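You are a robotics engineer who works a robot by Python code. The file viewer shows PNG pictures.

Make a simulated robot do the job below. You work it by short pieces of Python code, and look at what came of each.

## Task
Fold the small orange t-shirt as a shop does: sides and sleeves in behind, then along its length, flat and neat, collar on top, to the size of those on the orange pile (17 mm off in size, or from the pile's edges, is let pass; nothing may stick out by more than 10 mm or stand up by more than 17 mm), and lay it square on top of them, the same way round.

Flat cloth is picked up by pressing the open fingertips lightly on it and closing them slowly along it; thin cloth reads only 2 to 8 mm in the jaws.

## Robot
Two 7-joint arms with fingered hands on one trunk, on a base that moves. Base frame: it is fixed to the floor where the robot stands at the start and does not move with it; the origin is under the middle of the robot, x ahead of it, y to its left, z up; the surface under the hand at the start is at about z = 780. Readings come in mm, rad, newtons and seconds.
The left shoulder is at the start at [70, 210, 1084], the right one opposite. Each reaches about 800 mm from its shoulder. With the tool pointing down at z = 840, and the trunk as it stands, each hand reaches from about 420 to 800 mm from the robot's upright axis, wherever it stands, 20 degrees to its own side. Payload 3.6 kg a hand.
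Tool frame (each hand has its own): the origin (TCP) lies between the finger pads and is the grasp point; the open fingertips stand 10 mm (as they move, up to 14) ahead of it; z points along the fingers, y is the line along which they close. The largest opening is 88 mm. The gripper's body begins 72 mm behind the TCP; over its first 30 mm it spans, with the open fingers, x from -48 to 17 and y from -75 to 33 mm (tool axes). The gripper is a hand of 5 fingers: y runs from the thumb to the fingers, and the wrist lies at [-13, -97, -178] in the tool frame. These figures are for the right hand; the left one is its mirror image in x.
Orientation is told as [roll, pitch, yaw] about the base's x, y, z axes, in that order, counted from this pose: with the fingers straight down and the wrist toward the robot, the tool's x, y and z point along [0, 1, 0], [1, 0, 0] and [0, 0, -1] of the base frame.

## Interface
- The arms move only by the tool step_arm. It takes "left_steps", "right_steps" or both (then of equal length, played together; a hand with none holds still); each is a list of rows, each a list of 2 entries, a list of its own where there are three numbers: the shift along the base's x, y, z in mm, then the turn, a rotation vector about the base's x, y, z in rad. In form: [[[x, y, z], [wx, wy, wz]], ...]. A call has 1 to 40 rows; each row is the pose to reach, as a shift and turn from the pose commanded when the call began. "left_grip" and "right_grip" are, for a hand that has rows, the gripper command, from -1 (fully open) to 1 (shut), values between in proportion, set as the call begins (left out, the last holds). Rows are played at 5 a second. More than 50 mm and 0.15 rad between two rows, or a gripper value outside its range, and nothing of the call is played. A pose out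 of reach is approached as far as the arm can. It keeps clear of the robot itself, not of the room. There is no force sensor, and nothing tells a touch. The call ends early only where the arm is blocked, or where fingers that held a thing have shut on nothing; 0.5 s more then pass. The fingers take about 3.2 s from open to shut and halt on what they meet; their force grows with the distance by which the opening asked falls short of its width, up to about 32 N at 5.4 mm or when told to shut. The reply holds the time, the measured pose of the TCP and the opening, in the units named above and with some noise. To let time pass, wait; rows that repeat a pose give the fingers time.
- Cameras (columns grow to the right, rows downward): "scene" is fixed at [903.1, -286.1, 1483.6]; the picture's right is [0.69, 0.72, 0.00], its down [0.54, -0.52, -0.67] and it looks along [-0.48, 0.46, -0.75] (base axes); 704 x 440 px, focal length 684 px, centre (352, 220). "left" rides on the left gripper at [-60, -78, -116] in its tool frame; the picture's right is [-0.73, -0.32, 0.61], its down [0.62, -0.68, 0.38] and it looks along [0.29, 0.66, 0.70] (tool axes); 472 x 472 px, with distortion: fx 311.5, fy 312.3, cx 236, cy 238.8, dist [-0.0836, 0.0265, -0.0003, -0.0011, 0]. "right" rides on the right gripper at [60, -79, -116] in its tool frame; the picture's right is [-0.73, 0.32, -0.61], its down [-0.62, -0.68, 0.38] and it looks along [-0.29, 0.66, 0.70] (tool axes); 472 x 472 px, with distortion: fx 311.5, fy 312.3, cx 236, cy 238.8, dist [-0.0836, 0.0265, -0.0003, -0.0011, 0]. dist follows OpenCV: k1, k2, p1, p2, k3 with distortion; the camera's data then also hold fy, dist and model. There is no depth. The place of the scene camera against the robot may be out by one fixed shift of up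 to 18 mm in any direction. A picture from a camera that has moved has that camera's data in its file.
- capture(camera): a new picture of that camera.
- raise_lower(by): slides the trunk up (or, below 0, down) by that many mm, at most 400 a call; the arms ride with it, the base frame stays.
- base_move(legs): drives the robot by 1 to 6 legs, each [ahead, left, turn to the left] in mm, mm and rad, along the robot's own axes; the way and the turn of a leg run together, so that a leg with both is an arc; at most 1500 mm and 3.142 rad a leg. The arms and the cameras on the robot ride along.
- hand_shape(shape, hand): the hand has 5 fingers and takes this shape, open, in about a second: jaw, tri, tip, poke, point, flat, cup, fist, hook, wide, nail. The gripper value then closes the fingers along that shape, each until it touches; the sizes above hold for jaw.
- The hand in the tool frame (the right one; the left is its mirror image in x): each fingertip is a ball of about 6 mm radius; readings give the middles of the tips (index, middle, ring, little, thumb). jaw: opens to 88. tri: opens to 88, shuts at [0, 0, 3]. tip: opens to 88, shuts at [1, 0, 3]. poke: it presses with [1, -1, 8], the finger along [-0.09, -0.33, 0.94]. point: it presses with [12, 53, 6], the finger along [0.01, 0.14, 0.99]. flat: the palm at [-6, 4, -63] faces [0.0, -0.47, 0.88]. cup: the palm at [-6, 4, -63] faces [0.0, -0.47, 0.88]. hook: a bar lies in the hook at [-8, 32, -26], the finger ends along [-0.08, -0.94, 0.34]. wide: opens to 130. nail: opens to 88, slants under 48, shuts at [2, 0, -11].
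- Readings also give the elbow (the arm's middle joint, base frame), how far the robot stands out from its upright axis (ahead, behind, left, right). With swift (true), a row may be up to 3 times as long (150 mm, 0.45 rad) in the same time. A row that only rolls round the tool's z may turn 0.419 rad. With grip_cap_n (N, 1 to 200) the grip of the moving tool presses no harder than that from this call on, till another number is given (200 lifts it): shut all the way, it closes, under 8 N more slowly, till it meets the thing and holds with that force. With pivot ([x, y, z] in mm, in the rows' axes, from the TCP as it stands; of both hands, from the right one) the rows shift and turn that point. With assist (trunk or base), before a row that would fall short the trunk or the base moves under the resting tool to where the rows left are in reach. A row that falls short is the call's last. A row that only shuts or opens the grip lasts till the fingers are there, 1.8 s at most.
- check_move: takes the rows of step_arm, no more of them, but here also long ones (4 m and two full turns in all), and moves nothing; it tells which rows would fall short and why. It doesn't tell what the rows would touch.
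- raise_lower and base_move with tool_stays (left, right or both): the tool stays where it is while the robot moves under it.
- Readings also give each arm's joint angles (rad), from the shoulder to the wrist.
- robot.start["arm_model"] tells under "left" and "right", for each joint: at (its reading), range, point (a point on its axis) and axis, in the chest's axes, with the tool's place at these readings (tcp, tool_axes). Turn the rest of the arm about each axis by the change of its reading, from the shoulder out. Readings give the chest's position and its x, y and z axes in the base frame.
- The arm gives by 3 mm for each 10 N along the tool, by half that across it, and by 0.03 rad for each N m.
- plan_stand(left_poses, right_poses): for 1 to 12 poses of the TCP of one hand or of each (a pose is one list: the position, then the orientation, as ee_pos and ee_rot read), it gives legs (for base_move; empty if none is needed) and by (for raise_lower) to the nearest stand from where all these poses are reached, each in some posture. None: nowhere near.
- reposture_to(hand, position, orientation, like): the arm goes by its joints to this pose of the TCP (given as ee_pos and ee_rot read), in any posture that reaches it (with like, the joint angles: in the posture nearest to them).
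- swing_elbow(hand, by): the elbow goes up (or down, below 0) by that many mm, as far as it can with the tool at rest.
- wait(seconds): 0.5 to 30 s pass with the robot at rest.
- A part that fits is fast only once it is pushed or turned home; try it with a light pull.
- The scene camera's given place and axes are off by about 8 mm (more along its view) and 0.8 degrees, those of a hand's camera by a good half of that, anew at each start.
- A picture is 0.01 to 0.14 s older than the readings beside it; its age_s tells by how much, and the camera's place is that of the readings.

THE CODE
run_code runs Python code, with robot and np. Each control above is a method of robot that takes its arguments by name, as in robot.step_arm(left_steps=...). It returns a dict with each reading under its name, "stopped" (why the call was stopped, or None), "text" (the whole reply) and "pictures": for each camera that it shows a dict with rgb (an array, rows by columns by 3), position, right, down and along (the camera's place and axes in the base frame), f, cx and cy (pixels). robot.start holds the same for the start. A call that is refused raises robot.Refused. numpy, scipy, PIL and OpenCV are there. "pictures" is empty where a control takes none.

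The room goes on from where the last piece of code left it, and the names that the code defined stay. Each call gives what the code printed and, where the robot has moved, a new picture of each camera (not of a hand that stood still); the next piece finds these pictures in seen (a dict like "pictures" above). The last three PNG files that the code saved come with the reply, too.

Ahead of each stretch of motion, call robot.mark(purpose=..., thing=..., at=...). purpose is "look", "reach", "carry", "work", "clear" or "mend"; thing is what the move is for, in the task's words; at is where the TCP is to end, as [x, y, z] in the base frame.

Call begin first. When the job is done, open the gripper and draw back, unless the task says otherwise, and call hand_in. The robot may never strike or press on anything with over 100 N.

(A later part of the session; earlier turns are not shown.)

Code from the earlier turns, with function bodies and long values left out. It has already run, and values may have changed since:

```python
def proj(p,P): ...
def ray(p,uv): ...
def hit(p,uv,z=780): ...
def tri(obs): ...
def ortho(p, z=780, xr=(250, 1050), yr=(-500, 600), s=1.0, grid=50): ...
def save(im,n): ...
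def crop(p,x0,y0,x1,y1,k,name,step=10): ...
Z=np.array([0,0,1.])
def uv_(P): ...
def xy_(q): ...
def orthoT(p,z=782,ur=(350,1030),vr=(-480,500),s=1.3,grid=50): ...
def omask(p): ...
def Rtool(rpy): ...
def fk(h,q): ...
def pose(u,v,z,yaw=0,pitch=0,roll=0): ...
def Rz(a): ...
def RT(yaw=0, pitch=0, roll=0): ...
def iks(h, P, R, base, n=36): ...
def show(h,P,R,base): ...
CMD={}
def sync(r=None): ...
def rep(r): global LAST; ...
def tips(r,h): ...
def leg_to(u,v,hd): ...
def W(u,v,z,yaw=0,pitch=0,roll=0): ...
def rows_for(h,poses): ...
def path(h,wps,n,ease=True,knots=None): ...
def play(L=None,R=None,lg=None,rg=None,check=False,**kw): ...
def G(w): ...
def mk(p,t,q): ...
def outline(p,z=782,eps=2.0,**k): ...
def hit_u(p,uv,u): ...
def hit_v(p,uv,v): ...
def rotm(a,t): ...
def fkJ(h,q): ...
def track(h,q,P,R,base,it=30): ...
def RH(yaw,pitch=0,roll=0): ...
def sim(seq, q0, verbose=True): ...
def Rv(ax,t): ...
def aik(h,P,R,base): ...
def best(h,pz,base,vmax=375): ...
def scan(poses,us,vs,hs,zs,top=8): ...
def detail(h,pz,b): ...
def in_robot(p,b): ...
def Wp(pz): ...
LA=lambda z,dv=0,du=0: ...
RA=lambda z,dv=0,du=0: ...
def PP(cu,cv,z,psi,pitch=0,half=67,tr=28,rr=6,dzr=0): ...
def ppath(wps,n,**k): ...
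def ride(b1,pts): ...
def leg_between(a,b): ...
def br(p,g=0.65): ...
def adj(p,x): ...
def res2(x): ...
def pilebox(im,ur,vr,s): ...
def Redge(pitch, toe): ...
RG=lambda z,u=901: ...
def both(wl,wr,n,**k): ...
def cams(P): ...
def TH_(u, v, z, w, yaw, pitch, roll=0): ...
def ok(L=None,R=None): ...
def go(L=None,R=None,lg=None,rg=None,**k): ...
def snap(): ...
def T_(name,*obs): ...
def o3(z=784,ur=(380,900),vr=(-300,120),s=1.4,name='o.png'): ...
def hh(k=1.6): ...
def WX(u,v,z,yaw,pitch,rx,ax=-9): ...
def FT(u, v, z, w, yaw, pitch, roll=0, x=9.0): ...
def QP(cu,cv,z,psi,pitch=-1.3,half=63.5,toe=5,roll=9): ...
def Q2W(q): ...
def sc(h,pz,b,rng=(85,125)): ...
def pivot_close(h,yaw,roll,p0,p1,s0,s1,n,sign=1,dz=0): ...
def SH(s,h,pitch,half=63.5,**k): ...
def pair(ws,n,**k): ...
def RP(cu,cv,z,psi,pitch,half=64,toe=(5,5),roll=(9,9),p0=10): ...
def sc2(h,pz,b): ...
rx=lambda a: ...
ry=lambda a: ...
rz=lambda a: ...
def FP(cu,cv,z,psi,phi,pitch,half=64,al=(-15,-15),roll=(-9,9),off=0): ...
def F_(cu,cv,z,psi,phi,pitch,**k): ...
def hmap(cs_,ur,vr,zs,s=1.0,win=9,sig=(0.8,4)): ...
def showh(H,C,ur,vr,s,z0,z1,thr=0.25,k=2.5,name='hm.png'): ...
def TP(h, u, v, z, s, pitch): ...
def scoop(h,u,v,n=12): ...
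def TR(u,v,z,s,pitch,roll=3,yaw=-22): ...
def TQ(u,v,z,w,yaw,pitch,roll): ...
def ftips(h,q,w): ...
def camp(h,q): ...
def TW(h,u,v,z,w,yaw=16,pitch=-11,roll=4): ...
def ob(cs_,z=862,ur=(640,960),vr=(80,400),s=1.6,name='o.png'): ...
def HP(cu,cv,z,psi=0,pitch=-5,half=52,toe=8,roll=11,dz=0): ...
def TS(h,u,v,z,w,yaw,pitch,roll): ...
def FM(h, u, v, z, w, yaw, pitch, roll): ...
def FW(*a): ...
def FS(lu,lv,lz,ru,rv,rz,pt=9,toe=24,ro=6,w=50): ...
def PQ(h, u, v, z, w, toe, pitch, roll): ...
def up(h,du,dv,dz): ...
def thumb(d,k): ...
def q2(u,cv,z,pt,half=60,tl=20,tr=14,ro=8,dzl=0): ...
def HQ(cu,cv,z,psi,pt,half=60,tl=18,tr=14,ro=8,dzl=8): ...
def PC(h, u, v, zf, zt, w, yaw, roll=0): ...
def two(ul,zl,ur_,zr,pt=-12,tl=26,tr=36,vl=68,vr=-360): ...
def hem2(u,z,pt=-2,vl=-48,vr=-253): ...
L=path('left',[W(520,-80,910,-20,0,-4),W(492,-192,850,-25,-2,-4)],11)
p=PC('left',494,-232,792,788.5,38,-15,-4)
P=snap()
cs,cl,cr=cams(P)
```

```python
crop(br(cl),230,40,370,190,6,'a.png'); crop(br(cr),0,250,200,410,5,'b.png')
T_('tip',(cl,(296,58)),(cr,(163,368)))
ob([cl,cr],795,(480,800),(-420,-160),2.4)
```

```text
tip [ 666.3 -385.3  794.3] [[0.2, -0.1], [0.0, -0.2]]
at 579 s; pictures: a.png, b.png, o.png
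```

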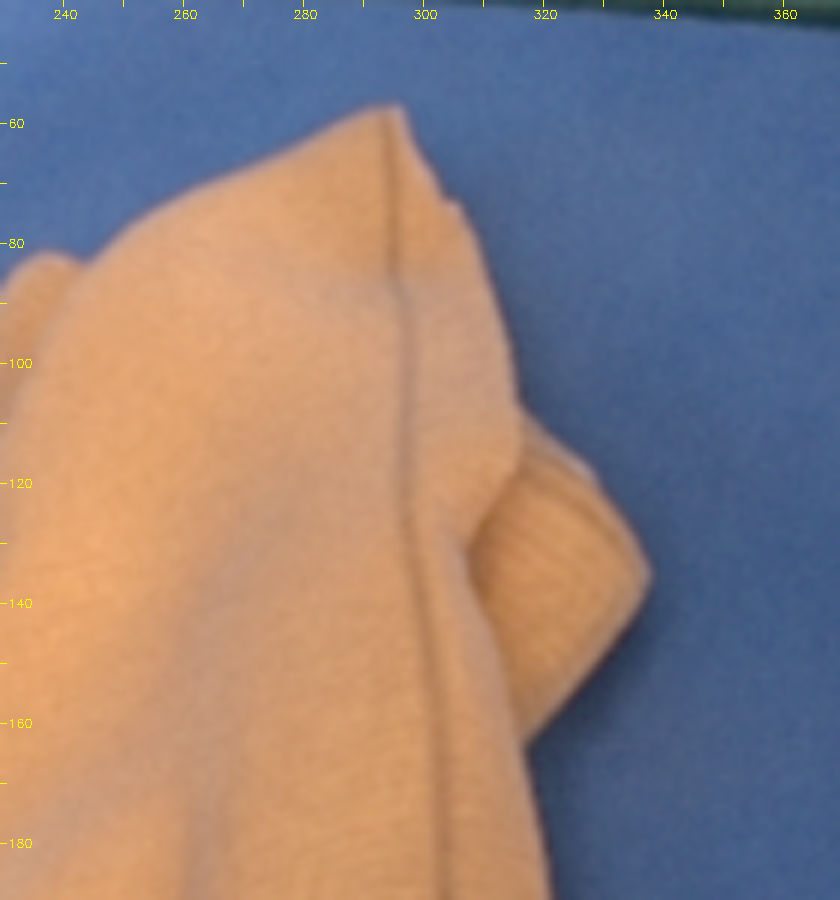

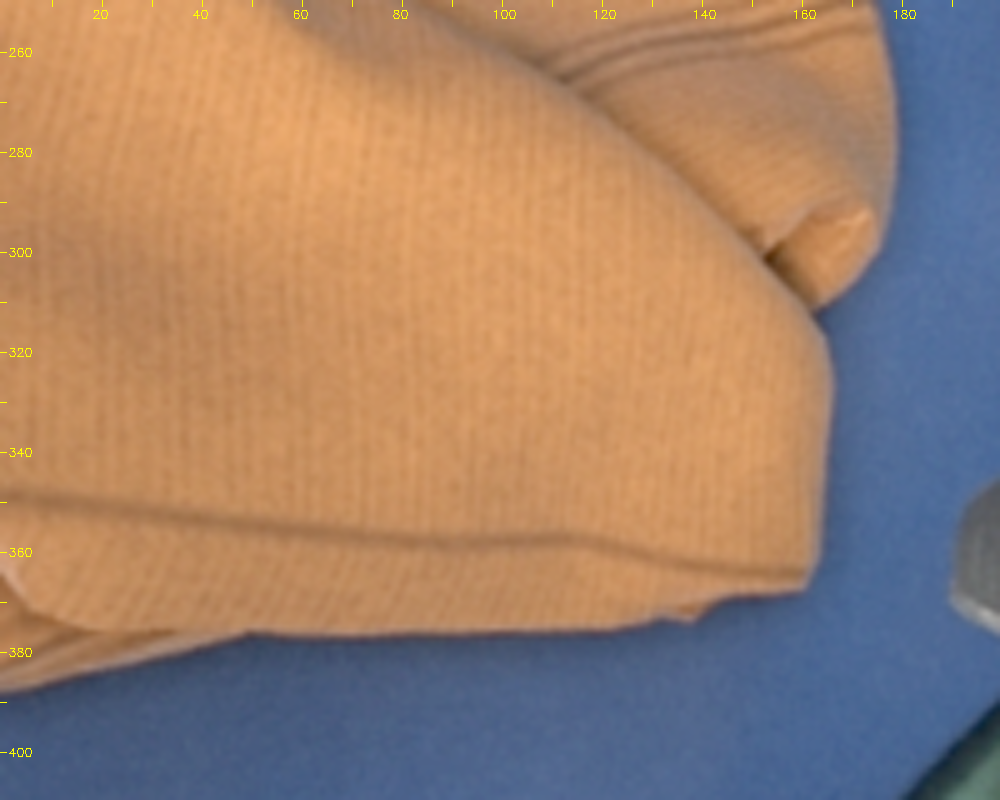

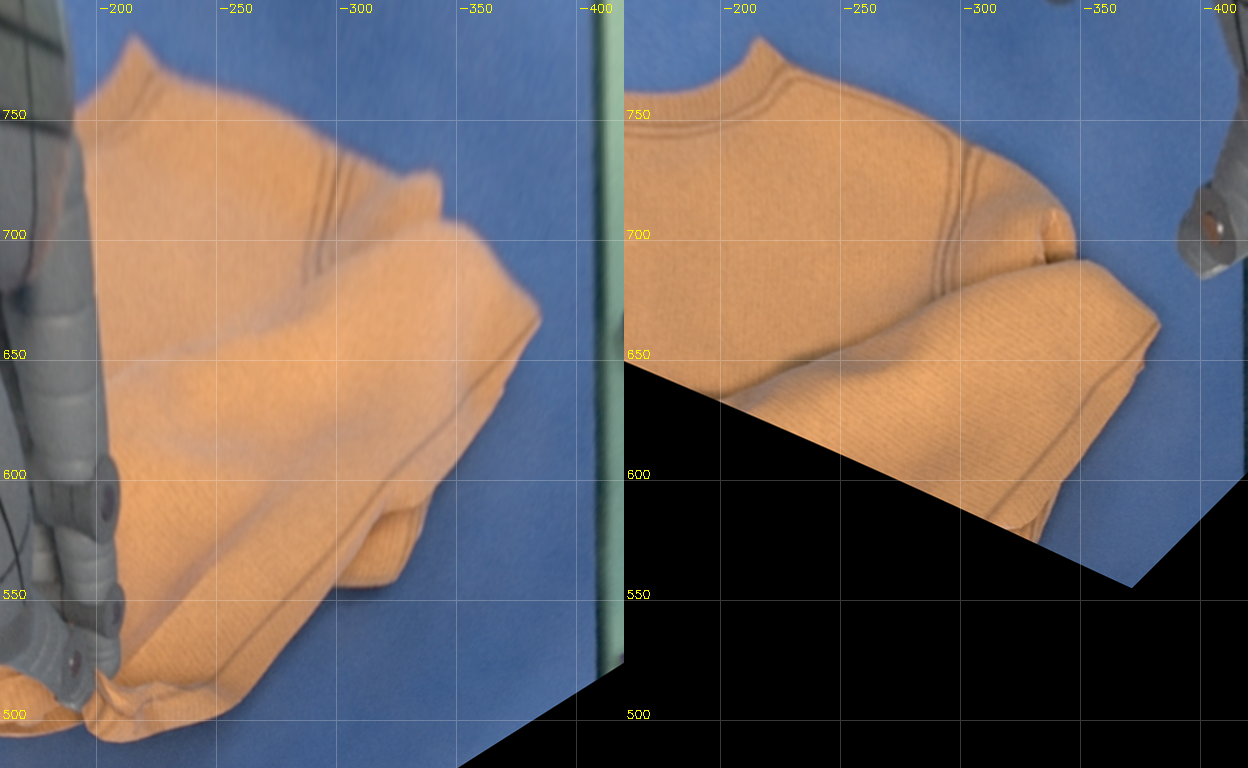

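```python
L=path('left',[W(455,-120,870,-20,6,-4),W(415,-25,850,-25,12,-4)],12)
R=path('right',[W(540,-330,900,25,0,4)],12)
mk('mend','left hem corner of the t-shirt',(415,-25,850))
r=go(L,R)
P=snap(); cs,cl,cr=cams(P); ob([cs,cl,cr],788,(340,900),(-440,140),1.0)
```

```text
t 581.9 stopped None
left uvz [414.8 -24.5 850.4] rpy [ -3.9  12.2 -25.1] open 0.0 elbow [ 354.  292. 1158.] q [1.728, 0.859, -2.15, 2.443, 0.826, -1.018, 1.408]
right uvz [ 540.  -330.1  899.9] rpy [ 3.9 -0.4 24.8] open 51.2 elbow [ 278. -616. 1133.] q [1.573, 1.176, -1.791, 2.159, 1.059, -0.826, 0.766]
base [  64.9 -134.9] -0.27 chest z 1139.2 out [540.0, 270.0, 500.0, 550.0]
  err left [-0.2  0.5  0.4] tips [[-5.1, 3.8, 3.7], [10.6, 1.5, 5.7], [23.0, -0.1, -0.3], [36.2, 0.4, -9.7], [-0.6, -5.4, 2.7]]
  err right [-0.  -0.1 -0.1] tips [[5.3, 30.9, 3.7], [-8.7, 30.9, 3.0], [-23.0, 30.7, 0.0], [-35.7, 32.6, -9.9], [-0.1, -31.8, 2.9]]
at 582 s; pictures: scene, right, left, o.png
```

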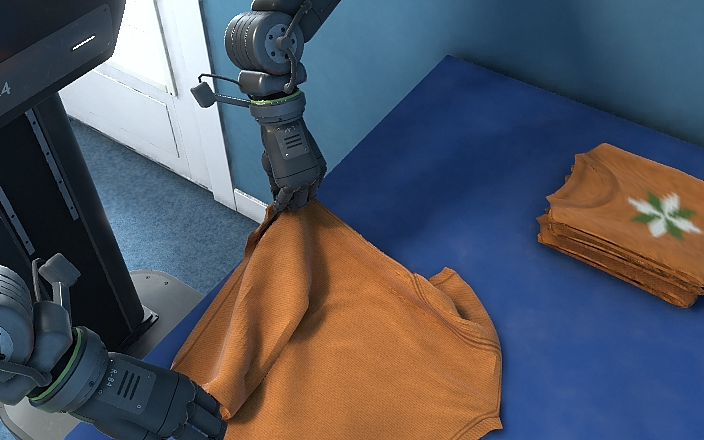

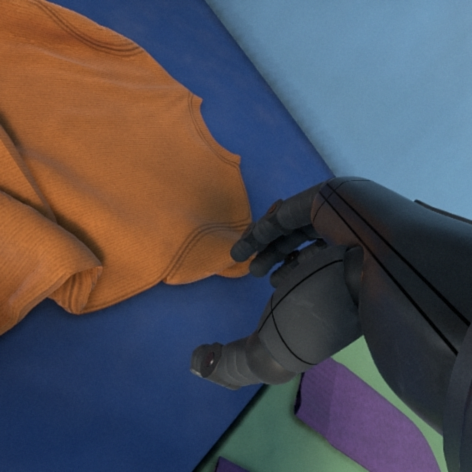

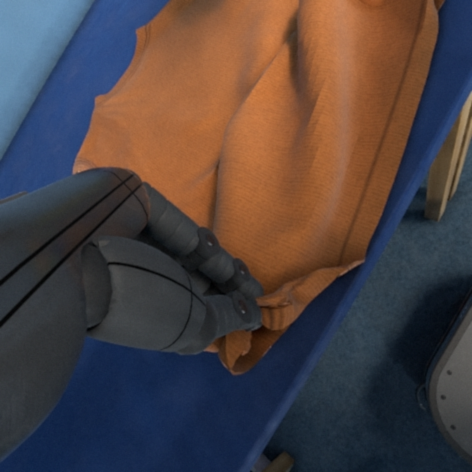

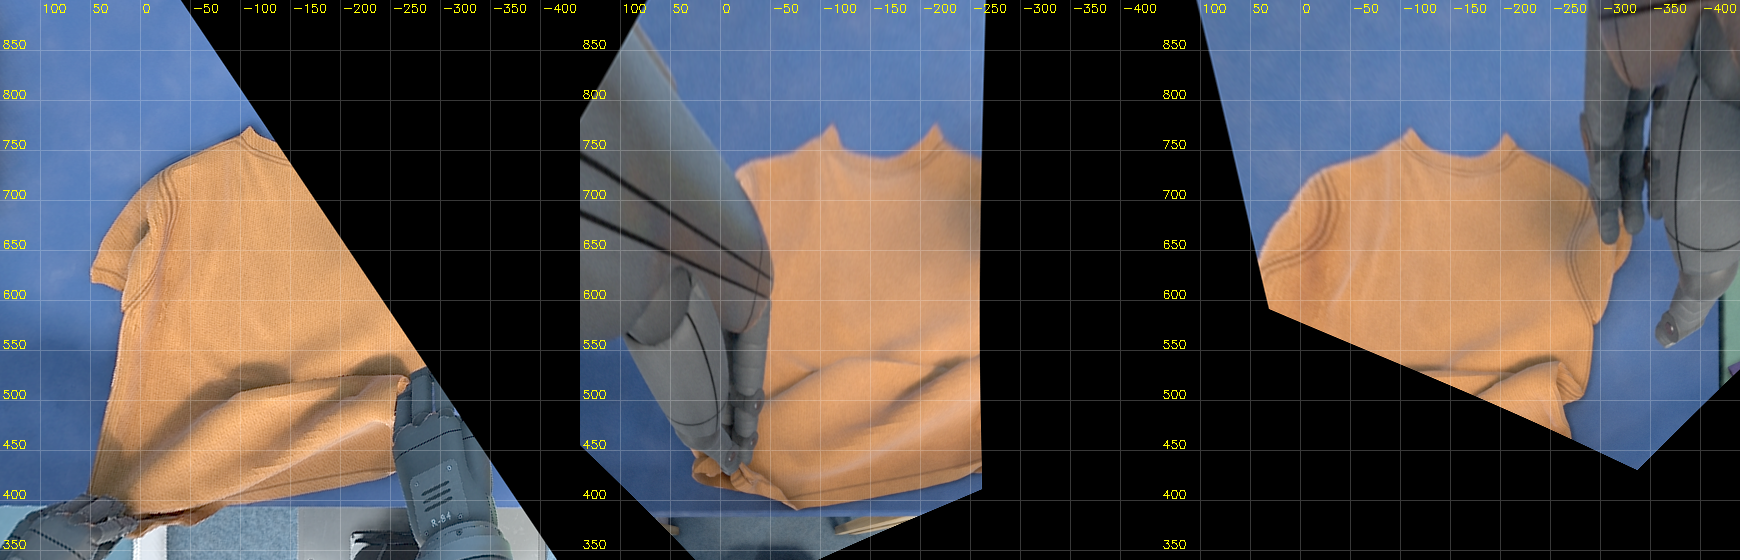

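```python
mk('clear','left hem corner of the t-shirt',(405,-8,860))
L=path('left',[W(400,-10,816,-25,14,-4)],5)
R=path('right',[W(590,-320,900,20,0,4)],5)
r=go(L,R)
L=path('left',[W(400,-8,819,-25,15,-4),W(404,-4,850,-25,17,-4)],7)
R=path('right',[W(680,-300,880,14,0,4)],7)
r=go(L,R,lg=G(60),rg=G(42))
P=snap(); cs,cl,cr=cams(P); hh()
```

```text
t 584.1 stopped None
left uvz [400.   -9.2 816.9] rpy [ -3.8  14.  -24.9] open 0.0 elbow [ 347.  300. 1135.] q [1.62, 0.894, -2.187, 2.429, 0.714, -1.011, 1.403]
right uvz [ 590.1 -320.   900.3] rpy [ 3.7 -0.2 20.1] open 51.2 elbow [ 317. -593. 1138.] q [1.59, 1.028, -1.801, 1.983, 1.066, -0.831, 0.833]
base [  64.9 -134.9] -0.27 chest z 1141.0 out [590.0, 270.0, 510.0, 530.0]
  err left [0.  0.8 0.9] tips [[-5.1, 3.8, 3.7], [10.6, 1.5, 5.7], [23.0, -0.1, -0.3], [36.2, 0.4, -9.7], [-0.6, -5.4, 2.7]]
  err right [ 0.1 -0.   0.3] tips [[5.3, 30.9, 3.7], [-8.7, 30.9, 3.0], [-23.0, 30.7, 0.0], [-35.7, 32.6, -9.9], [-0.1, -31.8, 2.9]]
t 586.0 stopped None
left uvz [403.6  -3.7 850.7] rpy [ -4.  17. -25.] open 59.8 elbow [ 342.  304. 1162.] q [1.759, 0.915, -2.169, 2.447, 0.946, -1.016, 1.304]
right uvz [ 680.  -299.9  880.2] rpy [ 3.9  0.2 14. ] open 41.7 elbow [ 376. -535. 1127.] q [1.543, 0.759, -1.787, 1.581, 1.134, -0.791, 0.815]
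base [  64.9 -134.9] -0.27 chest z 1139.8 out [670.0, 270.0, 510.0, 470.0]
  err left [-0.4  0.3  0.7] tips [[-4.7, 35.8, 4.4], [9.7, 36.2, 3.3], [23.5, 35.9, 0.2], [35.8, 37.7, -11.5], [-0.7, -37.2, 1.8]]
  err right [0.  0.1 0.2] tips [[5.0, 27.1, 3.1], [-8.9, 27.3, 3.0], [-22.7, 28.7, 0.0], [-36.2, 29.0, -10.6], [0.1, -27.2, 2.2]]
at 586 s; pictures: scene, right, left, h.png
```

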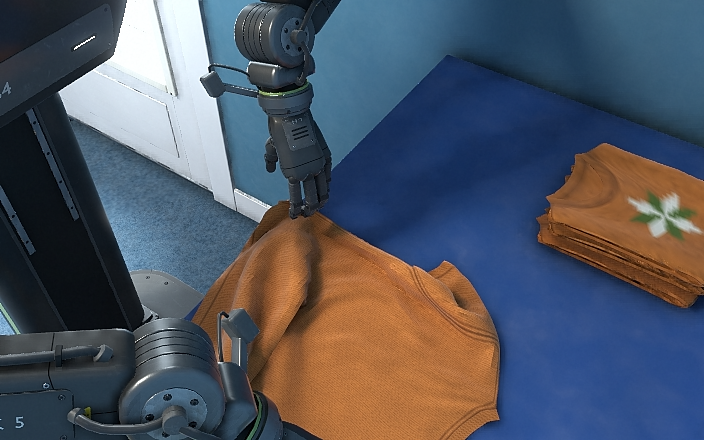

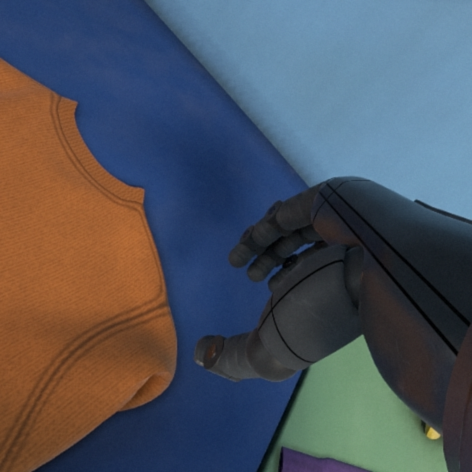

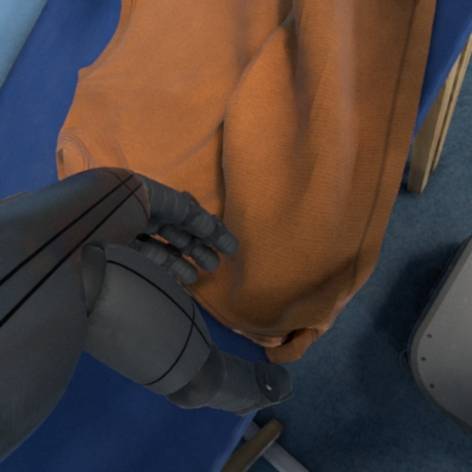

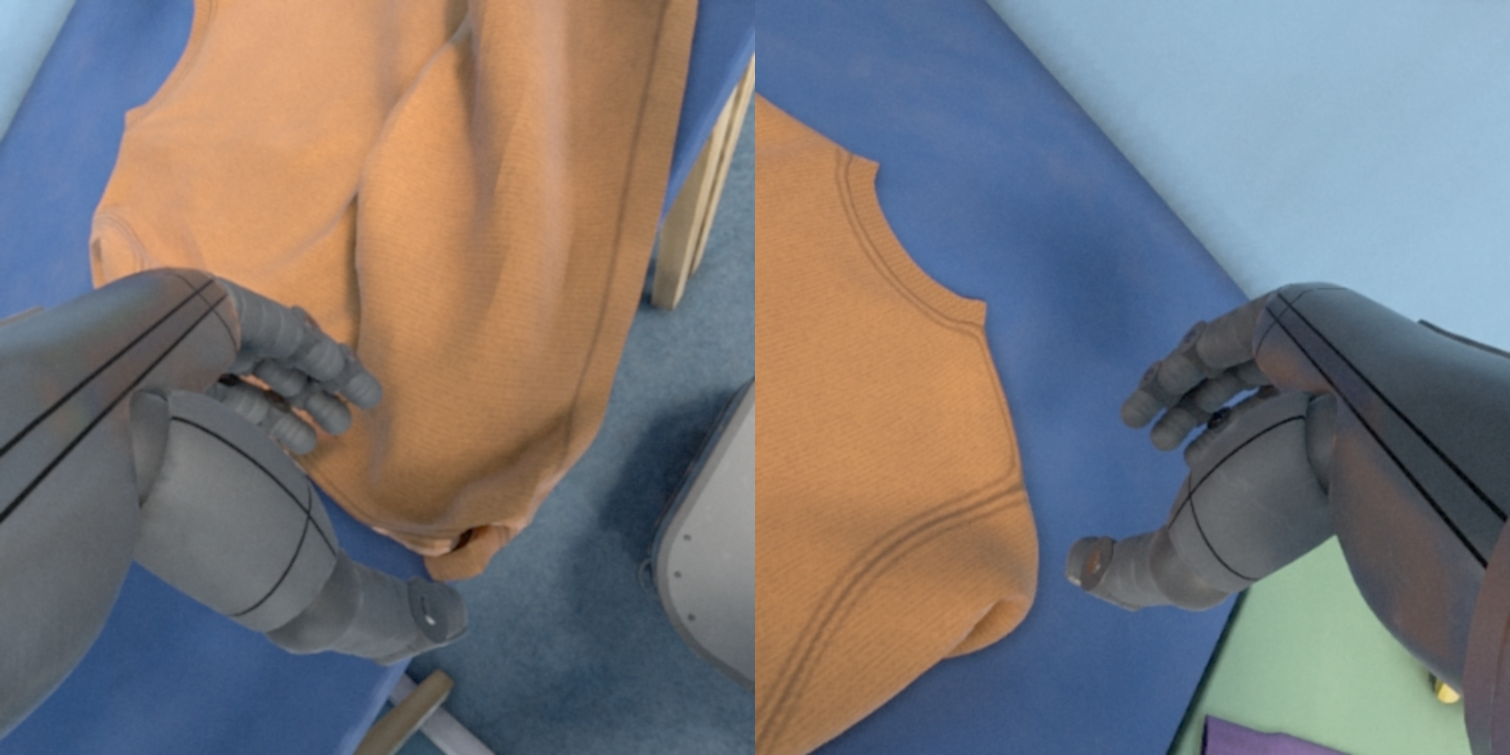

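```python
mk('reach','shoulders of the t-shirt',(725,-22,792))
L=path('left',[W(470,-4,885,-20,12,-4),W(695,-12,875,-10,0,-4)],12)
r=go(L,None,lg=G(42))
P=snap(); cs,cl,cr=cams(P); ob([cs,cl,cr],786,(600,800),(-360,60),1.5)
for p in [(168,303),(163,296),(146,189),(77,102)]: print('R',p,uv_(hit(cr,np.array([p],float),786)).round(0))
```

```text
t 588.9 stopped None
left uvz [695.1 -11.9 875.6] rpy [ -3.7   0.2 -10.2] open 41.3 elbow [ 407.  221. 1159.] q [1.693, 0.578, -2.028, 1.511, 1.141, -0.721, 1.07]
right uvz [ 680.1 -300.1  879.9] rpy [ 4.   0.1 14. ] open 41.7 elbow [ 375. -536. 1127.] q [1.545, 0.763, -1.785, 1.588, 1.131, -0.792, 0.819]
base [  64.9 -134.9] -0.27 chest z 1139.0 out [690.0, 270.0, 430.0, 470.0]
  err left [0.1 0.1 0.6] tips [[-4.8, 27.0, 4.2], [8.7, 27.5, 4.1], [22.5, 26.9, 0.3], [36.3, 29.3, -9.6], [0.0, -27.5, 1.4]]
  err right [ 0.1 -0.1 -0.1] tips [[5.0, 27.1, 3.1], [-8.9, 27.3, 3.0], [-22.7, 28.7, 0.0], [-36.2, 29.0, -10.6], [0.1, -27.2, 2.2]]
R (168, 303) [[ 702. -286.  786.]]
R (163, 296) [[ 703. -279.  786.]]
R (146, 189) [[ 760. -202.  786.]]
R (77, 102) [[ 768. -102.  786.]]
at 589 s; pictures: scene, left, o.png
```

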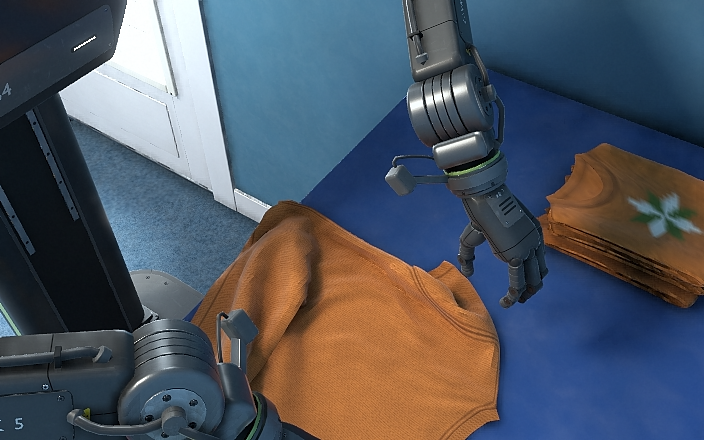

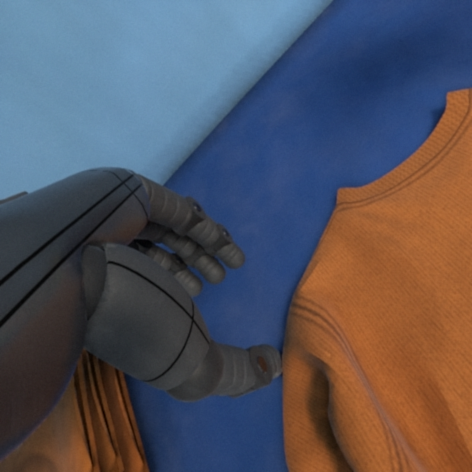

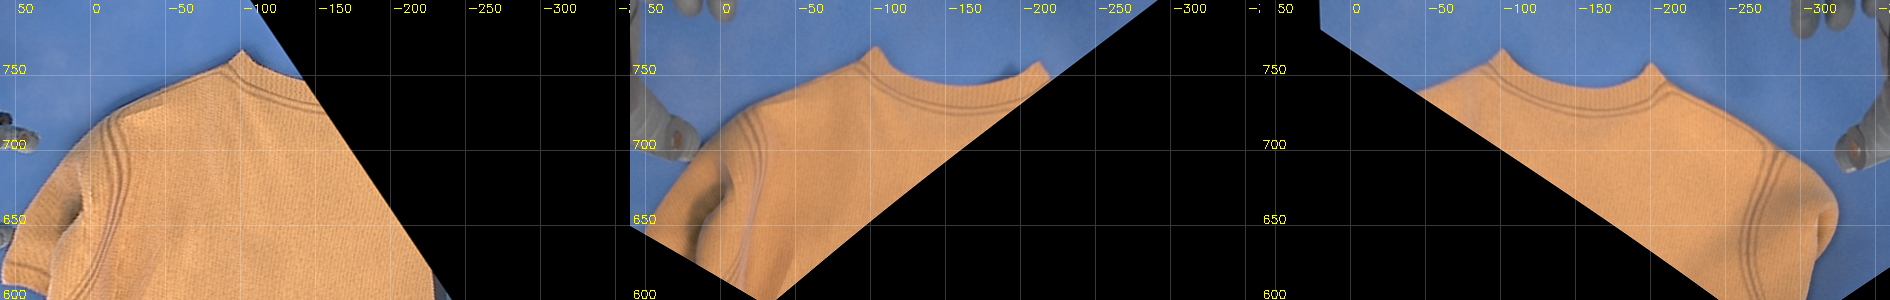

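```python
def SH(u,z,pt,toe=0,cv=-140,half=132,ro=4): return [W(u,cv+half,z,-toe,pt,-ro),W(u,cv-half,z,toe,pt,ro)]
pl=PC('left',724,-20,787.5,790.5,41,-5,-4); pr=PC('right',706,-278,787.5,790.5,41,5,4)
L1=path('left',[(pl[0]+Z*25,pl[1]),pl],8); R1=path('right',[(pr[0]+Z*25,pr[1]),pr],8)
def okseq(*segs):
    sv=dict(CMD); L=[];R=[]
    for ws,n in segs:
        l,r_=pair(ws,n); L+=l; R+=r_; CMD['left'],CMD['right']=l[-1],r_[-1]
    CMD.update(sv)
    k=max(1,int(np.ceil(len(L)/40))); idx=list(range(len(L)-1,-1,-k))[::-1]
    return ok([L[i] for i in idx],[R[i] for i in idx])
print(okseq(([[pl,pr]],3),([SH(690,870,-8,0,-148),SH(610,1020,-22,-5),SH(545,1160,-30,-8)],16),([SH(680,1000,-25,-8),SH(825,812,-15,0)],16)))
```

```text
True
at 589 s; pictures: scene
```

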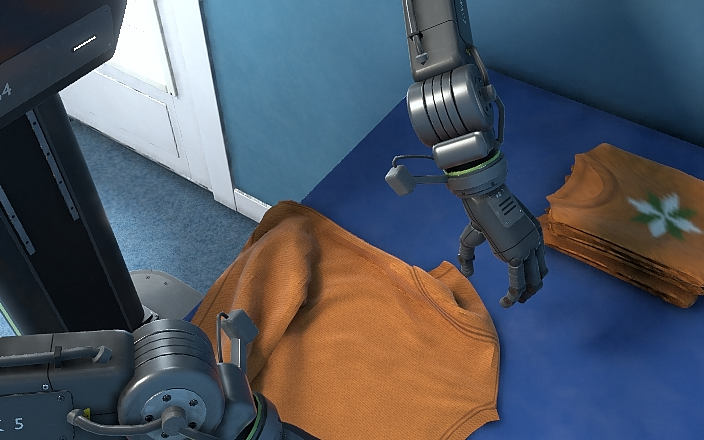

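```python
r=go(L1,R1)
r=go([CMD['left']]*9,[CMD['right']]*9,lg=1,rg=1)
mk('mend','small orange t-shirt',(710,-18,850))
r=go(*pair([SH(708,850,-5,2,-149,130)],6))
P=snap(); cs,cl,cr=cams(P); hh()
```

```text
t 591.0 stopped None
left uvz [723.9 -19.4 792.6] rpy [-4.   3.3 -5.1] open 41.7 elbow [ 425.  172. 1103.] q [1.489, 0.405, -2.009, 1.169, 1.175, -0.656, 1.031]
right uvz [ 706.  -278.2  792. ] rpy [3.8 3.1 5.1] open 41.8 elbow [ 405. -480. 1082.] q [1.386, 0.546, -1.813, 1.297, 1.021, -0.75, 0.995]
base [  64.9 -134.9] -0.27 chest z 1139.5 out [720.0, 270.0, 380.0, 420.0]
  err left [-0.3  0.5  0.9] tips [[-4.8, 27.0, 4.2], [9.3, 26.6, 2.9], [22.5, 26.9, 0.3], [36.3, 29.3, -9.6], [0.0, -27.5, 1.4]]
  err right [-0.1 -0.   0.3] tips [[5.0, 27.1, 3.1], [-8.9, 27.3, 3.0], [-22.7, 28.7, 0.0], [-36.2, 29.0, -10.6], [0.1, -27.2, 2.2]]
t 594.9 stopped None
left uvz [723.8 -19.3 791.8] rpy [-4.   3.4 -5.1] open 0.0 elbow [ 425.  172. 1103.] q [1.487, 0.403, -2.009, 1.168, 1.176, -0.656, 1.031]
right uvz [ 706.1 -278.2  792.1] rpy [3.8 3.2 5.1] open 0.0 elbow [ 405. -480. 1082.] q [1.386, 0.546, -1.813, 1.299, 1.023, -0.752, 0.995]
base [  64.9 -134.9] -0.27 chest z 1139.4 out [700.0, 270.0, 380.0, 420.0]
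  err left [-0.4  0.5  0.1] tips [[-4.9, -3.1, 0.4], [9.8, 0.1, 1.9], [22.7, -0.9, 0.2], [35.4, -0.7, -10.3], [1.0, 9.8, -3.8]]
  err right [-0.  -0.   0.4] tips [[6.2, 1.7, 4.7], [-8.8, 2.3, 4.8], [-24.3, -1.8, 1.3], [-36.1, 0.1, -10.1], [-0.4, -2.0, 3.0]]
t 596.7 stopped None
left uvz [708.1 -18.4 850.8] rpy [-3.9 -5.2 -2. ] open 0.0 elbow [ 413.  210. 1136.] q [1.604, 0.536, -2.009, 1.499, 0.836, -0.773, 1.41]
right uvz [ 707.9 -278.7  850.4] rpy [ 4.  -5.1  2. ] open 0.0 elbow [ 394. -506. 1104.] q [1.457, 0.641, -1.784, 1.511, 0.805, -0.836, 1.23]
base [  64.9 -134.9] -0.27 chest z 1139.4 out [680.0, 270.0, 420.0, 440.0]
  err left [0.1 0.6 0.8] tips [[-7.3, 0.1, 1.2], [9.9, 2.1, 2.4], [22.6, 2.2, 0.1], [35.2, 3.7, -10.0], [1.2, 6.7, 0.2]]
  err right [-0.1  0.3  0.4] tips [[6.2, 1.7, 4.7], [-8.8, 2.3, 4.8], [-24.3, -1.8, 1.3], [-36.1, 0.1, -10.1], [-0.4, -2.0, 3.0]]
at 597 s; pictures: scene, right, left, h.png
```

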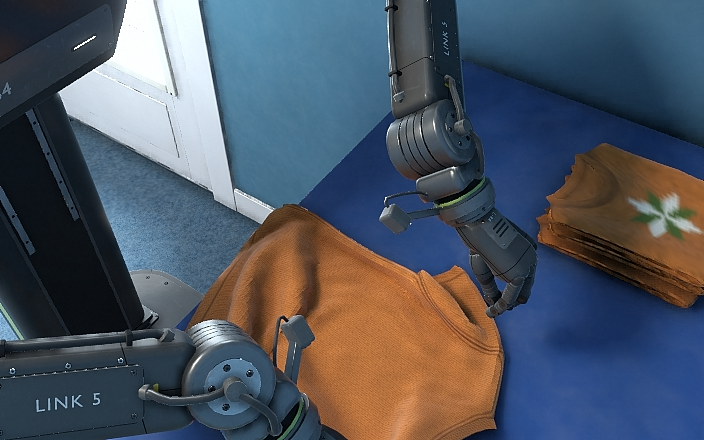

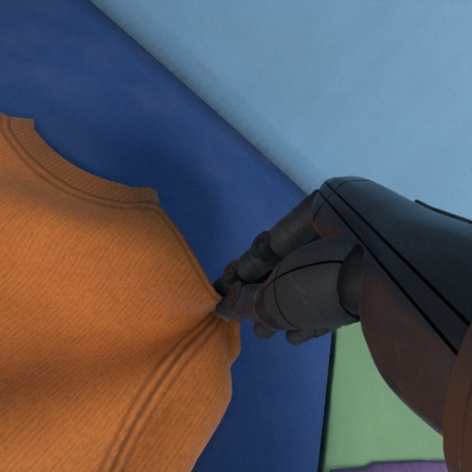

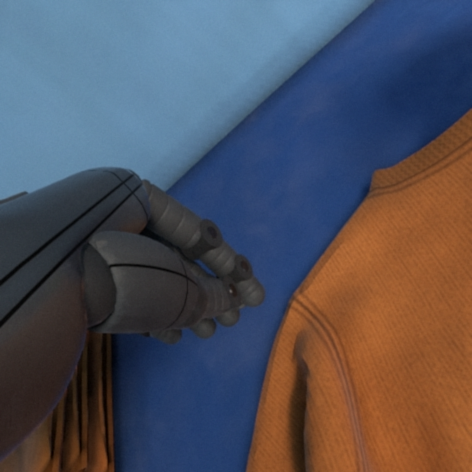

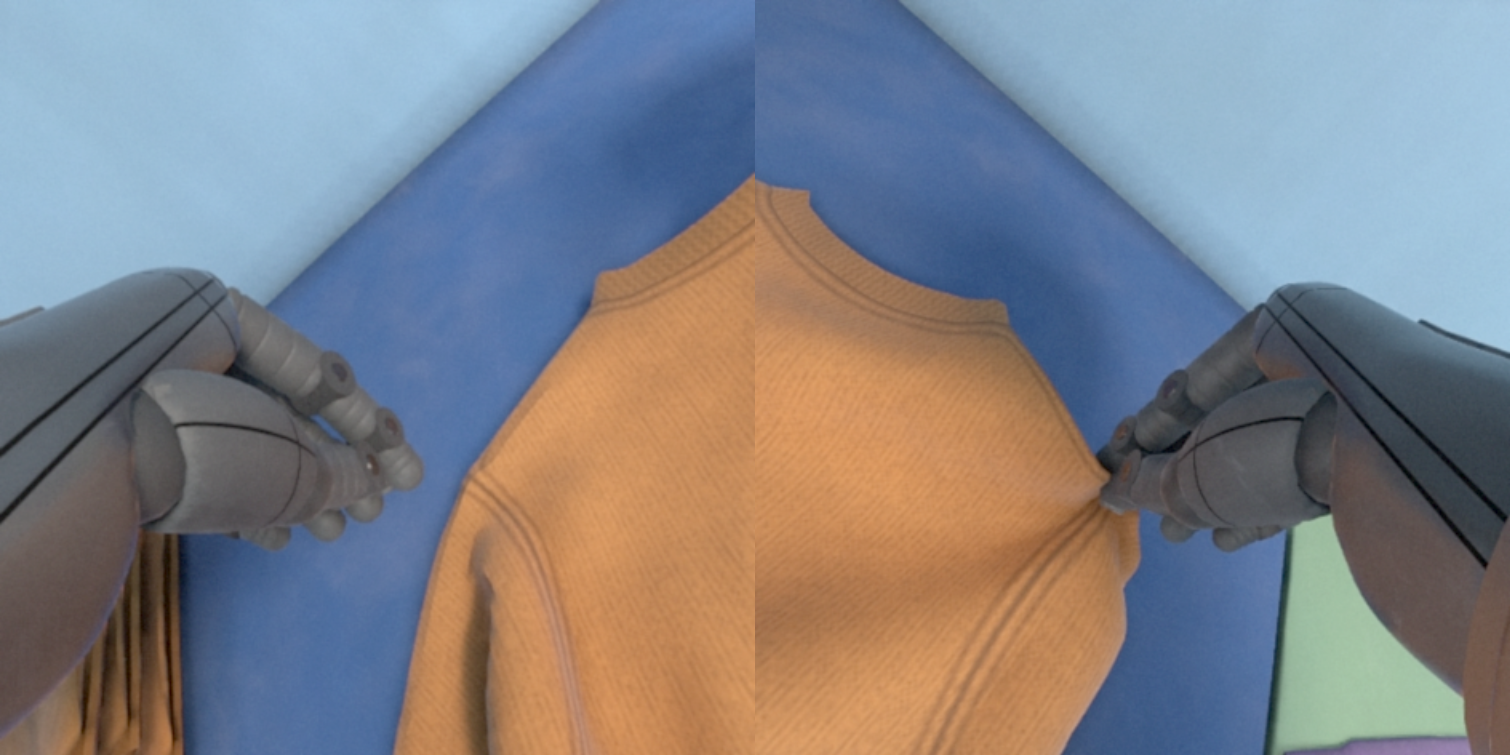

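```python
T_('left shoulder seam',(cl,(291,299)),(cs,(502,347)))
T_('seam 30 in',(cl,(323,328)),(cs,(470,343)))
T_('collar seam',(cl,(369,193)),(cs,(495,413)))
ob([cs,cl],788,(640,800),(-140,60),3.5)
```

```text
left shoulder seam [731.1 -25.6 795.8] [[-2.6, 0.0], [-1.1, 0.9]]
seam 30 in [699.9 -37.7 797. ] [[5.1, 0.4], [2.0, -1.2]]
collar seam [ 759.9 -104.6  796.3] [[-3.5, -0.1], [-1.8, 0.8]]
at 597 s; pictures: o.png
```

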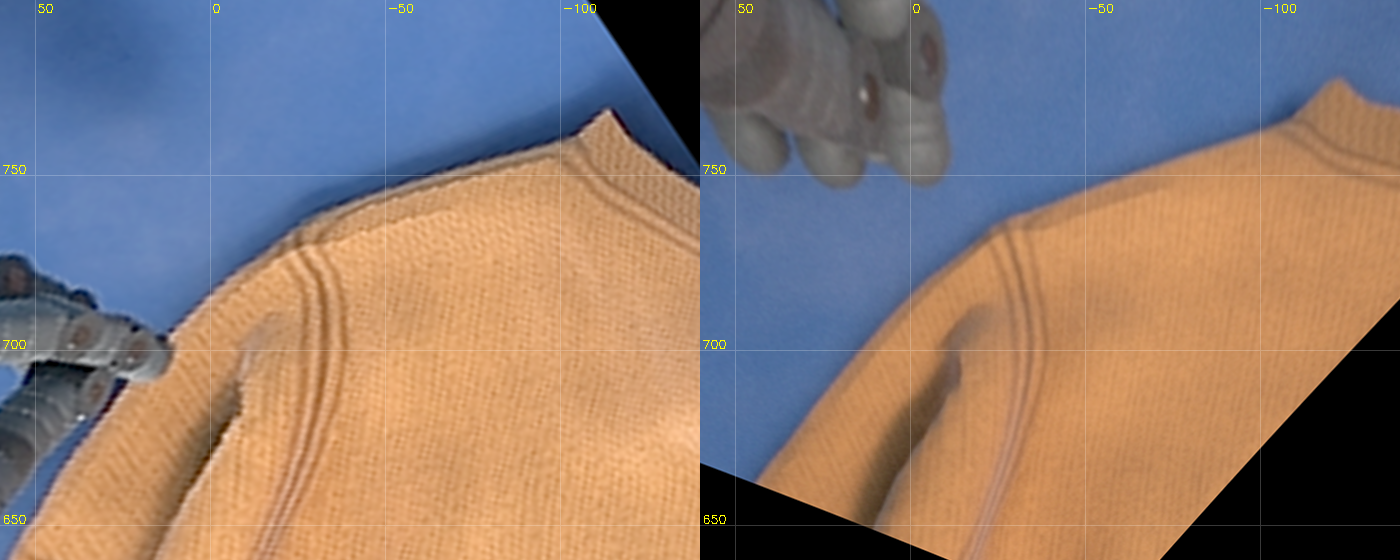

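```python
mk('mend','left shoulder of the t-shirt',(725,-32,791))
pl=PC('left',724,-32,787,789,43,6,-4)
r=go(path('left',[(pl[0]+Z*32,pl[1])],6),None,lg=G(43))
r=go(path('left',[pl],5),None)
print(tips(r,'left').round(1))
r=go([CMD['left']]*9,None,lg=1)
r=go(path('left',[W(712,-24,850,0,-5,-4)],6),None)
P=snap(); cs,cl,cr=cams(P); hh()
```

```text
t 598.5 stopped None
left uvz [723.6 -31.7 822.8] rpy [-3.9  2.1  6.2] open 43.2 elbow [ 430.  164. 1123.] q [1.539, 0.379, -2.002, 1.246, 1.047, -0.822, 1.353]
right uvz [ 707.8 -278.8  850.3] rpy [ 3.9 -5.1  2. ] open 0.0 elbow [ 395. -505. 1106.] q [1.449, 0.639, -1.785, 1.506, 0.794, -0.829, 1.236]
base [  64.9 -134.9] -0.27 chest z 1143.8 out [720.0, 270.0, 380.0, 440.0]
  err left [-0.5  0.1  0.1] tips [[-5.2, 28.2, 2.6], [8.8, 26.9, 2.9], [23.6, 27.6, 0.1], [35.9, 28.6, -10.0], [0.0, -28.2, 3.8]]
  err right [-0.2  0.2  0.3] tips [[6.2, 1.7, 4.7], [-8.8, 2.3, 4.8], [-24.3, -1.8, 1.3], [-36.1, 0.1, -10.1], [-0.4, -2.0, 3.0]]
t 599.9 stopped None
left uvz [723.8 -31.7 791.4] rpy [-3.9  2.   6.2] open 43.4 elbow [ 430.  157. 1102.] q [1.47, 0.353, -2.002, 1.182, 1.002, -0.78, 1.367]
right uvz [ 707.7 -279.   850.2] rpy [ 3.9 -5.1  2. ] open 0.0 elbow [ 395. -505. 1106.] q [1.449, 0.639, -1.785, 1.506, 0.796, -0.829, 1.236]
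base [  64.9 -134.9] -0.27 chest z 1143.8 out [720.0, 270.0, 370.0, 440.0]
  err left [-0.3  0.1  0.7] tips [[-5.2, 28.2, 2.6], [8.8, 26.9, 2.9], [23.6, 27.6, 0.1], [35.9, 28.6, -10.0], [0.0, -28.2, 3.8]]
  err right [-0.3  0.   0.2] tips [[6.2, 1.7, 4.7], [-8.8, 2.3, 4.8], [-24.3, -1.8, 1.3], [-36.1, 0.1, -10.1], [-0.4, -2.0, 3.0]]
[[752.3 -34.  788.2]
 [749.4 -20.3 787. ]
 [748.6  -5.3 788.7]
 [748.5   7.7 797.9]
 [695.6 -35.  788.6]]
t 603.8 stopped None
left uvz [723.8 -32.  792.5] rpy [-3.9  2.   6.2] open 0.0 elbow [ 430.  156. 1102.] q [1.471, 0.353, -2.002, 1.182, 1.004, -0.78, 1.363]
right uvz [ 707.6 -279.   850.4] rpy [ 3.9 -5.1  2. ] open 0.0 elbow [ 395. -505. 1106.] q [1.449, 0.637, -1.785, 1.504, 0.796, -0.829, 1.234]
base [  64.9 -134.9] -0.27 chest z 1143.8 out [700.0, 270.0, 370.0, 440.0]
  err left [-0.3 -0.2  1.8] tips [[-6.1, 4.1, 4.3], [9.9, 2.9, 6.0], [23.0, -2.5, 0.9], [36.3, 0.2, -9.7], [1.0, -5.6, 4.0]]
  err right [-0.4 -0.   0.4] tips [[6.2, 1.7, 4.7], [-8.8, 2.3, 4.8], [-24.3, -1.8, 1.3], [-36.1, 0.1, -10.1], [-0.4, -2.0, 3.0]]
t 605.6 stopped None
left uvz [712.2 -23.6 850.3] rpy [-3.8 -4.8 -0.1] open 0.0 elbow [ 417.  200. 1139.] q [1.581, 0.499, -2.004, 1.457, 0.833, -0.791, 1.438]
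right uvz [ 707.8 -278.9  850.2] rpy [ 3.9 -5.1  2. ] open 0.0 elbow [ 395. -504. 1108.] q [1.442, 0.635, -1.787, 1.499, 0.787, -0.824, 1.239]
base [  64.9 -134.9] -0.27 chest z 1147.9 out [680.0, 270.0, 410.0, 440.0]
  err left [0.2 0.4 0.3] tips [[-6.1, 4.1, 4.3], [9.9, 2.9, 6.0], [23.0, -2.5, 0.9], [36.3, 0.2, -9.7], [1.0, -5.6, 4.0]]
  err right [-0.2  0.1  0.2] tips [[6.2, 1.7, 4.7], [-8.8, 2.3, 4.8], [-24.3, -1.8, 1.3], [-36.1, 0.1, -10.1], [-0.4, -2.0, 3.0]]
at 606 s; pictures: scene, left, h.png
```

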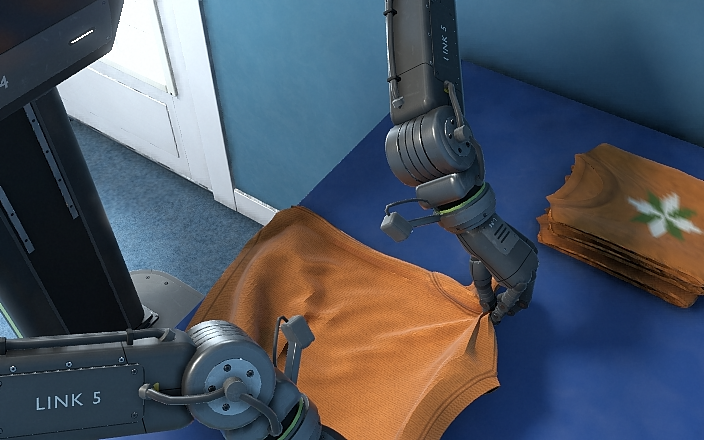

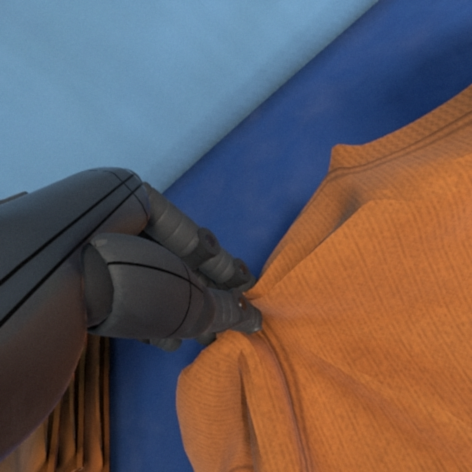

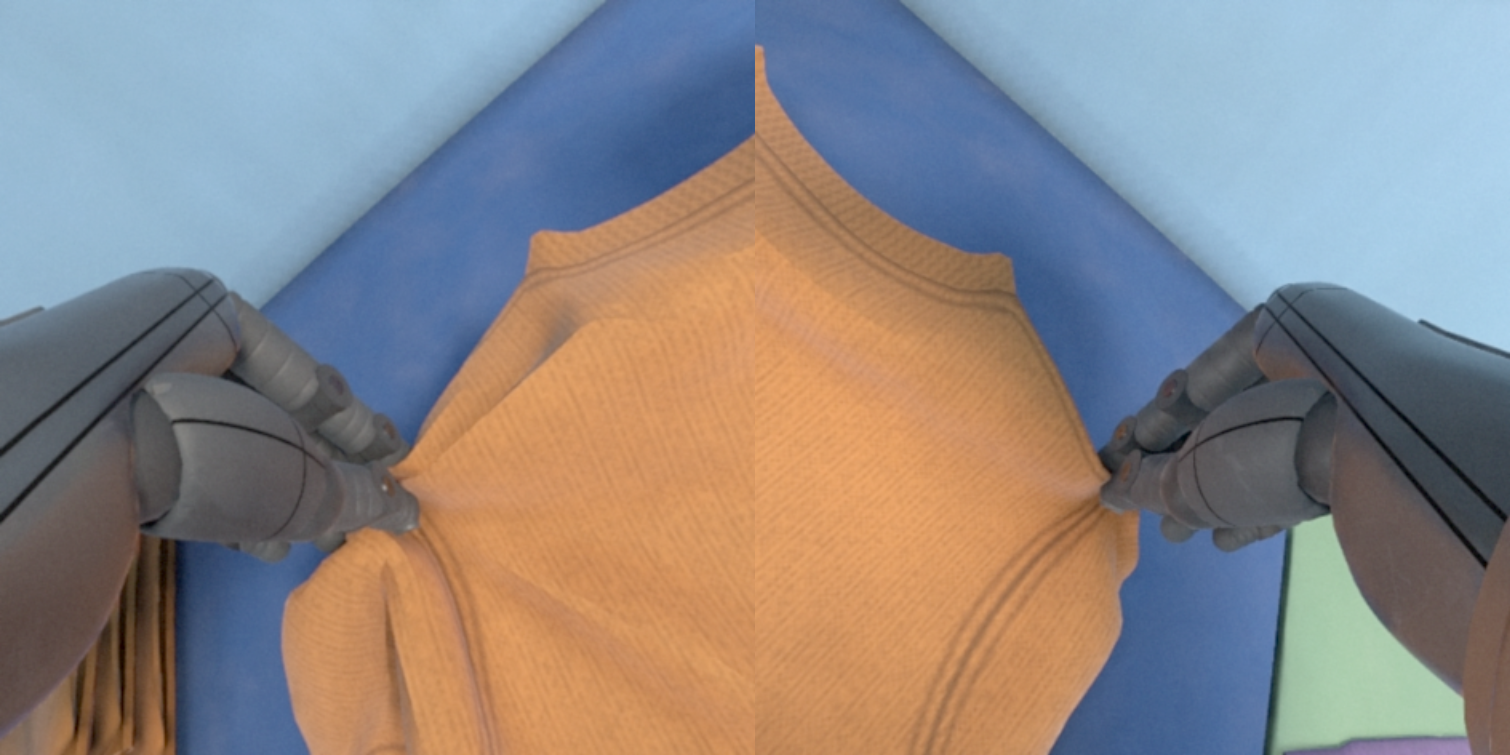

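```python
mk('mend','small orange t-shirt',(565,-15,1150))
r=go(*pair([SH(692,910,-10,0,-148,126),SH(635,1030,-22,-5,-144,126),SH(565,1150,-30,-8,-141,126)],18))
P=snap(); cs,cl,cr=cams(P); hh()
```

```text
t 609.7 stopped None
left uvz [ 564.7  -14.5 1150.5] rpy [ -3.8 -29.7   8. ] open 0.0 elbow [ 297.  250. 1344.] q [2.513, 0.681, -2.145, 2.33, 0.935, -1.286, 1.915]
right uvz [ 564.2 -267.2 1150.4] rpy [  3.9 -30.1  -8.1] open 0.0 elbow [ 305. -543. 1311.] q [2.381, 0.784, -2.011, 2.346, 0.887, -1.372, 1.815]
base [  64.9 -134.9] -0.27 chest z 1148.1 out [520.0, 270.0, 460.0, 480.0]
  err left [-0.3  0.5  0.5] tips [[-6.1, 4.1, 4.3], [9.9, 2.9, 6.0], [23.0, -2.5, 0.9], [36.3, 0.2, -9.7], [1.0, -5.6, 4.0]]
  err right [-0.8 -0.2  0.4] tips [[6.2, 1.7, 4.7], [-8.8, 2.3, 4.8], [-24.3, -1.8, 1.3], [-36.1, 0.1, -10.1], [-0.4, -2.0, 3.0]]
at 610 s; pictures: scene, right, left, h.png
```

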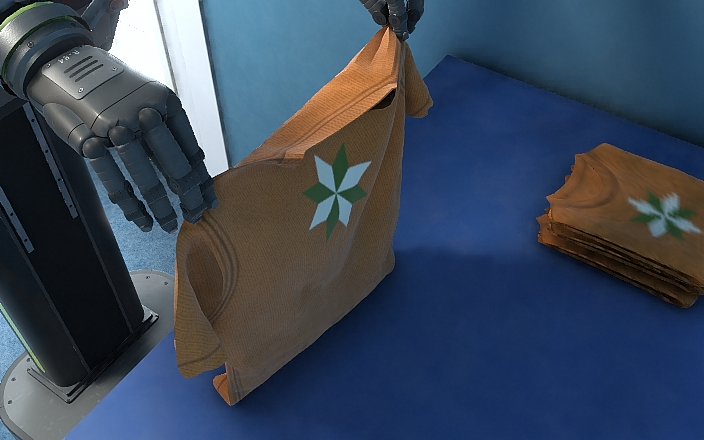

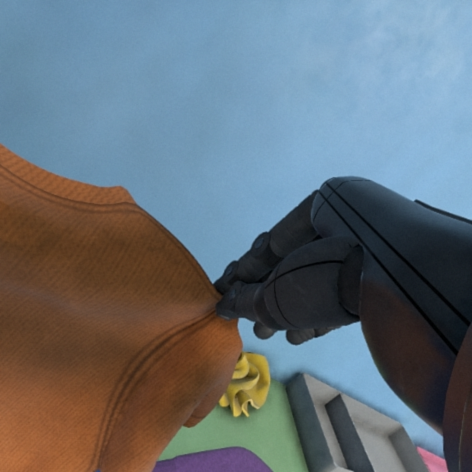

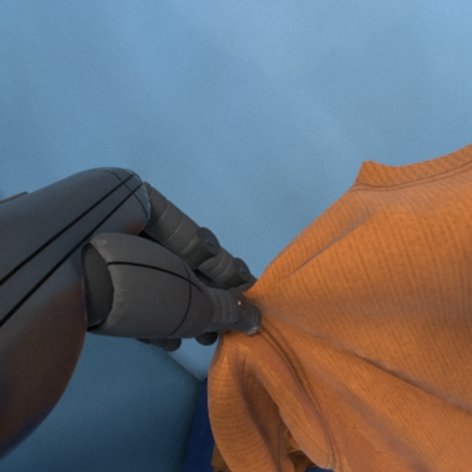

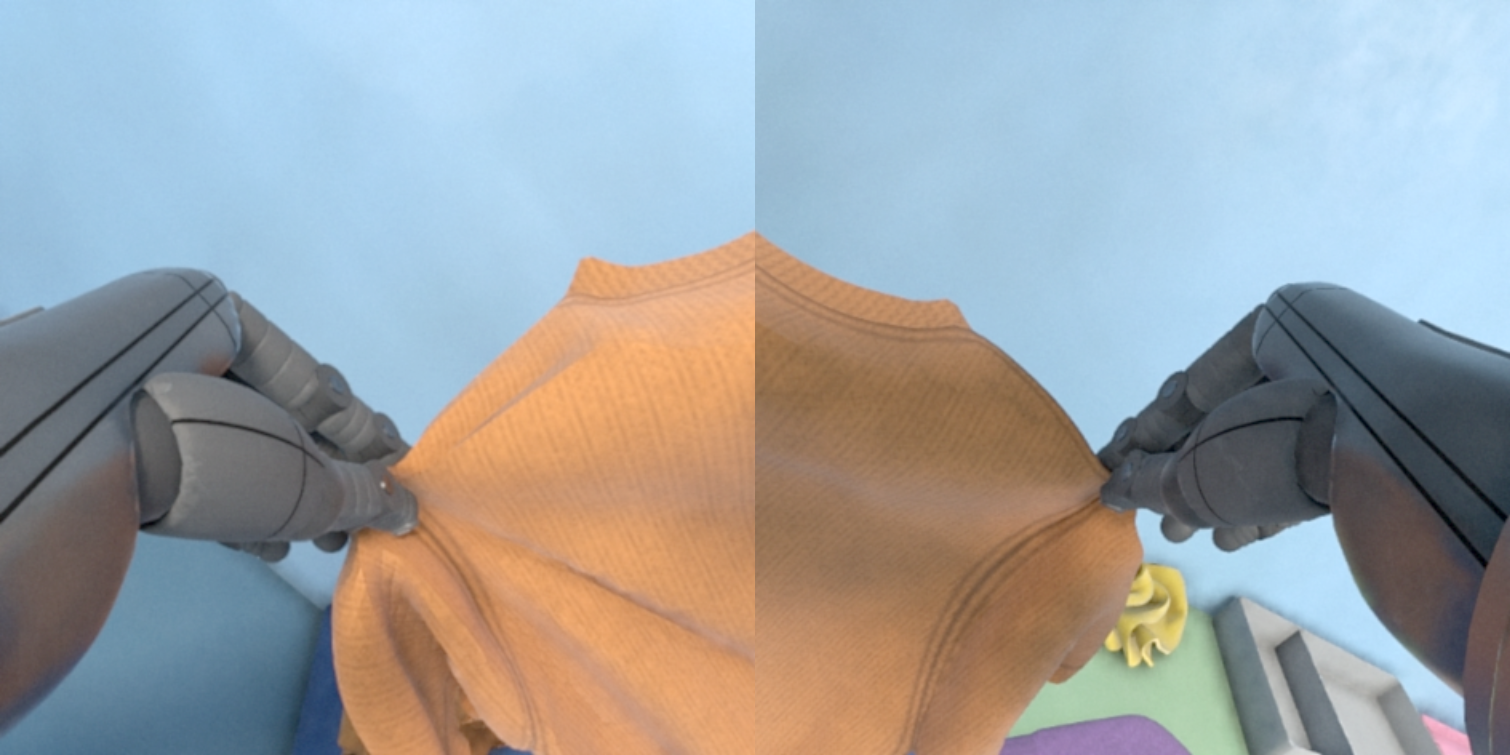

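```python
for p in [(395,268),(232,405),(214,380),(310,345)]: print(p,uv_(hit(cs,np.array([p],float),785)).round(0))
crop(br(cs),150,180,450,440,3.5,'a.png')
for u,z,pt in [(470,1200,-15),(450,1200,-5),(440,1200,0),(480,1200,-20)]:
    print(u,z,pt,okseq(([SH(540,1200,-25,-8,-141,126),SH(u,z,pt,-8,-141,126)],10)))
```

```text
(395, 268) [[565.  13. 785.]]
(232, 405) [[ 516. -250.  785.]]
(214, 380) [[ 479. -238.  785.]]
(310, 345) [[ 542. -140.  785.]]
470 1200 -15 True
450 1200 -5 True
440 1200 0 True
480 1200 -20 True
at 611 s; pictures: scene, a.png
```

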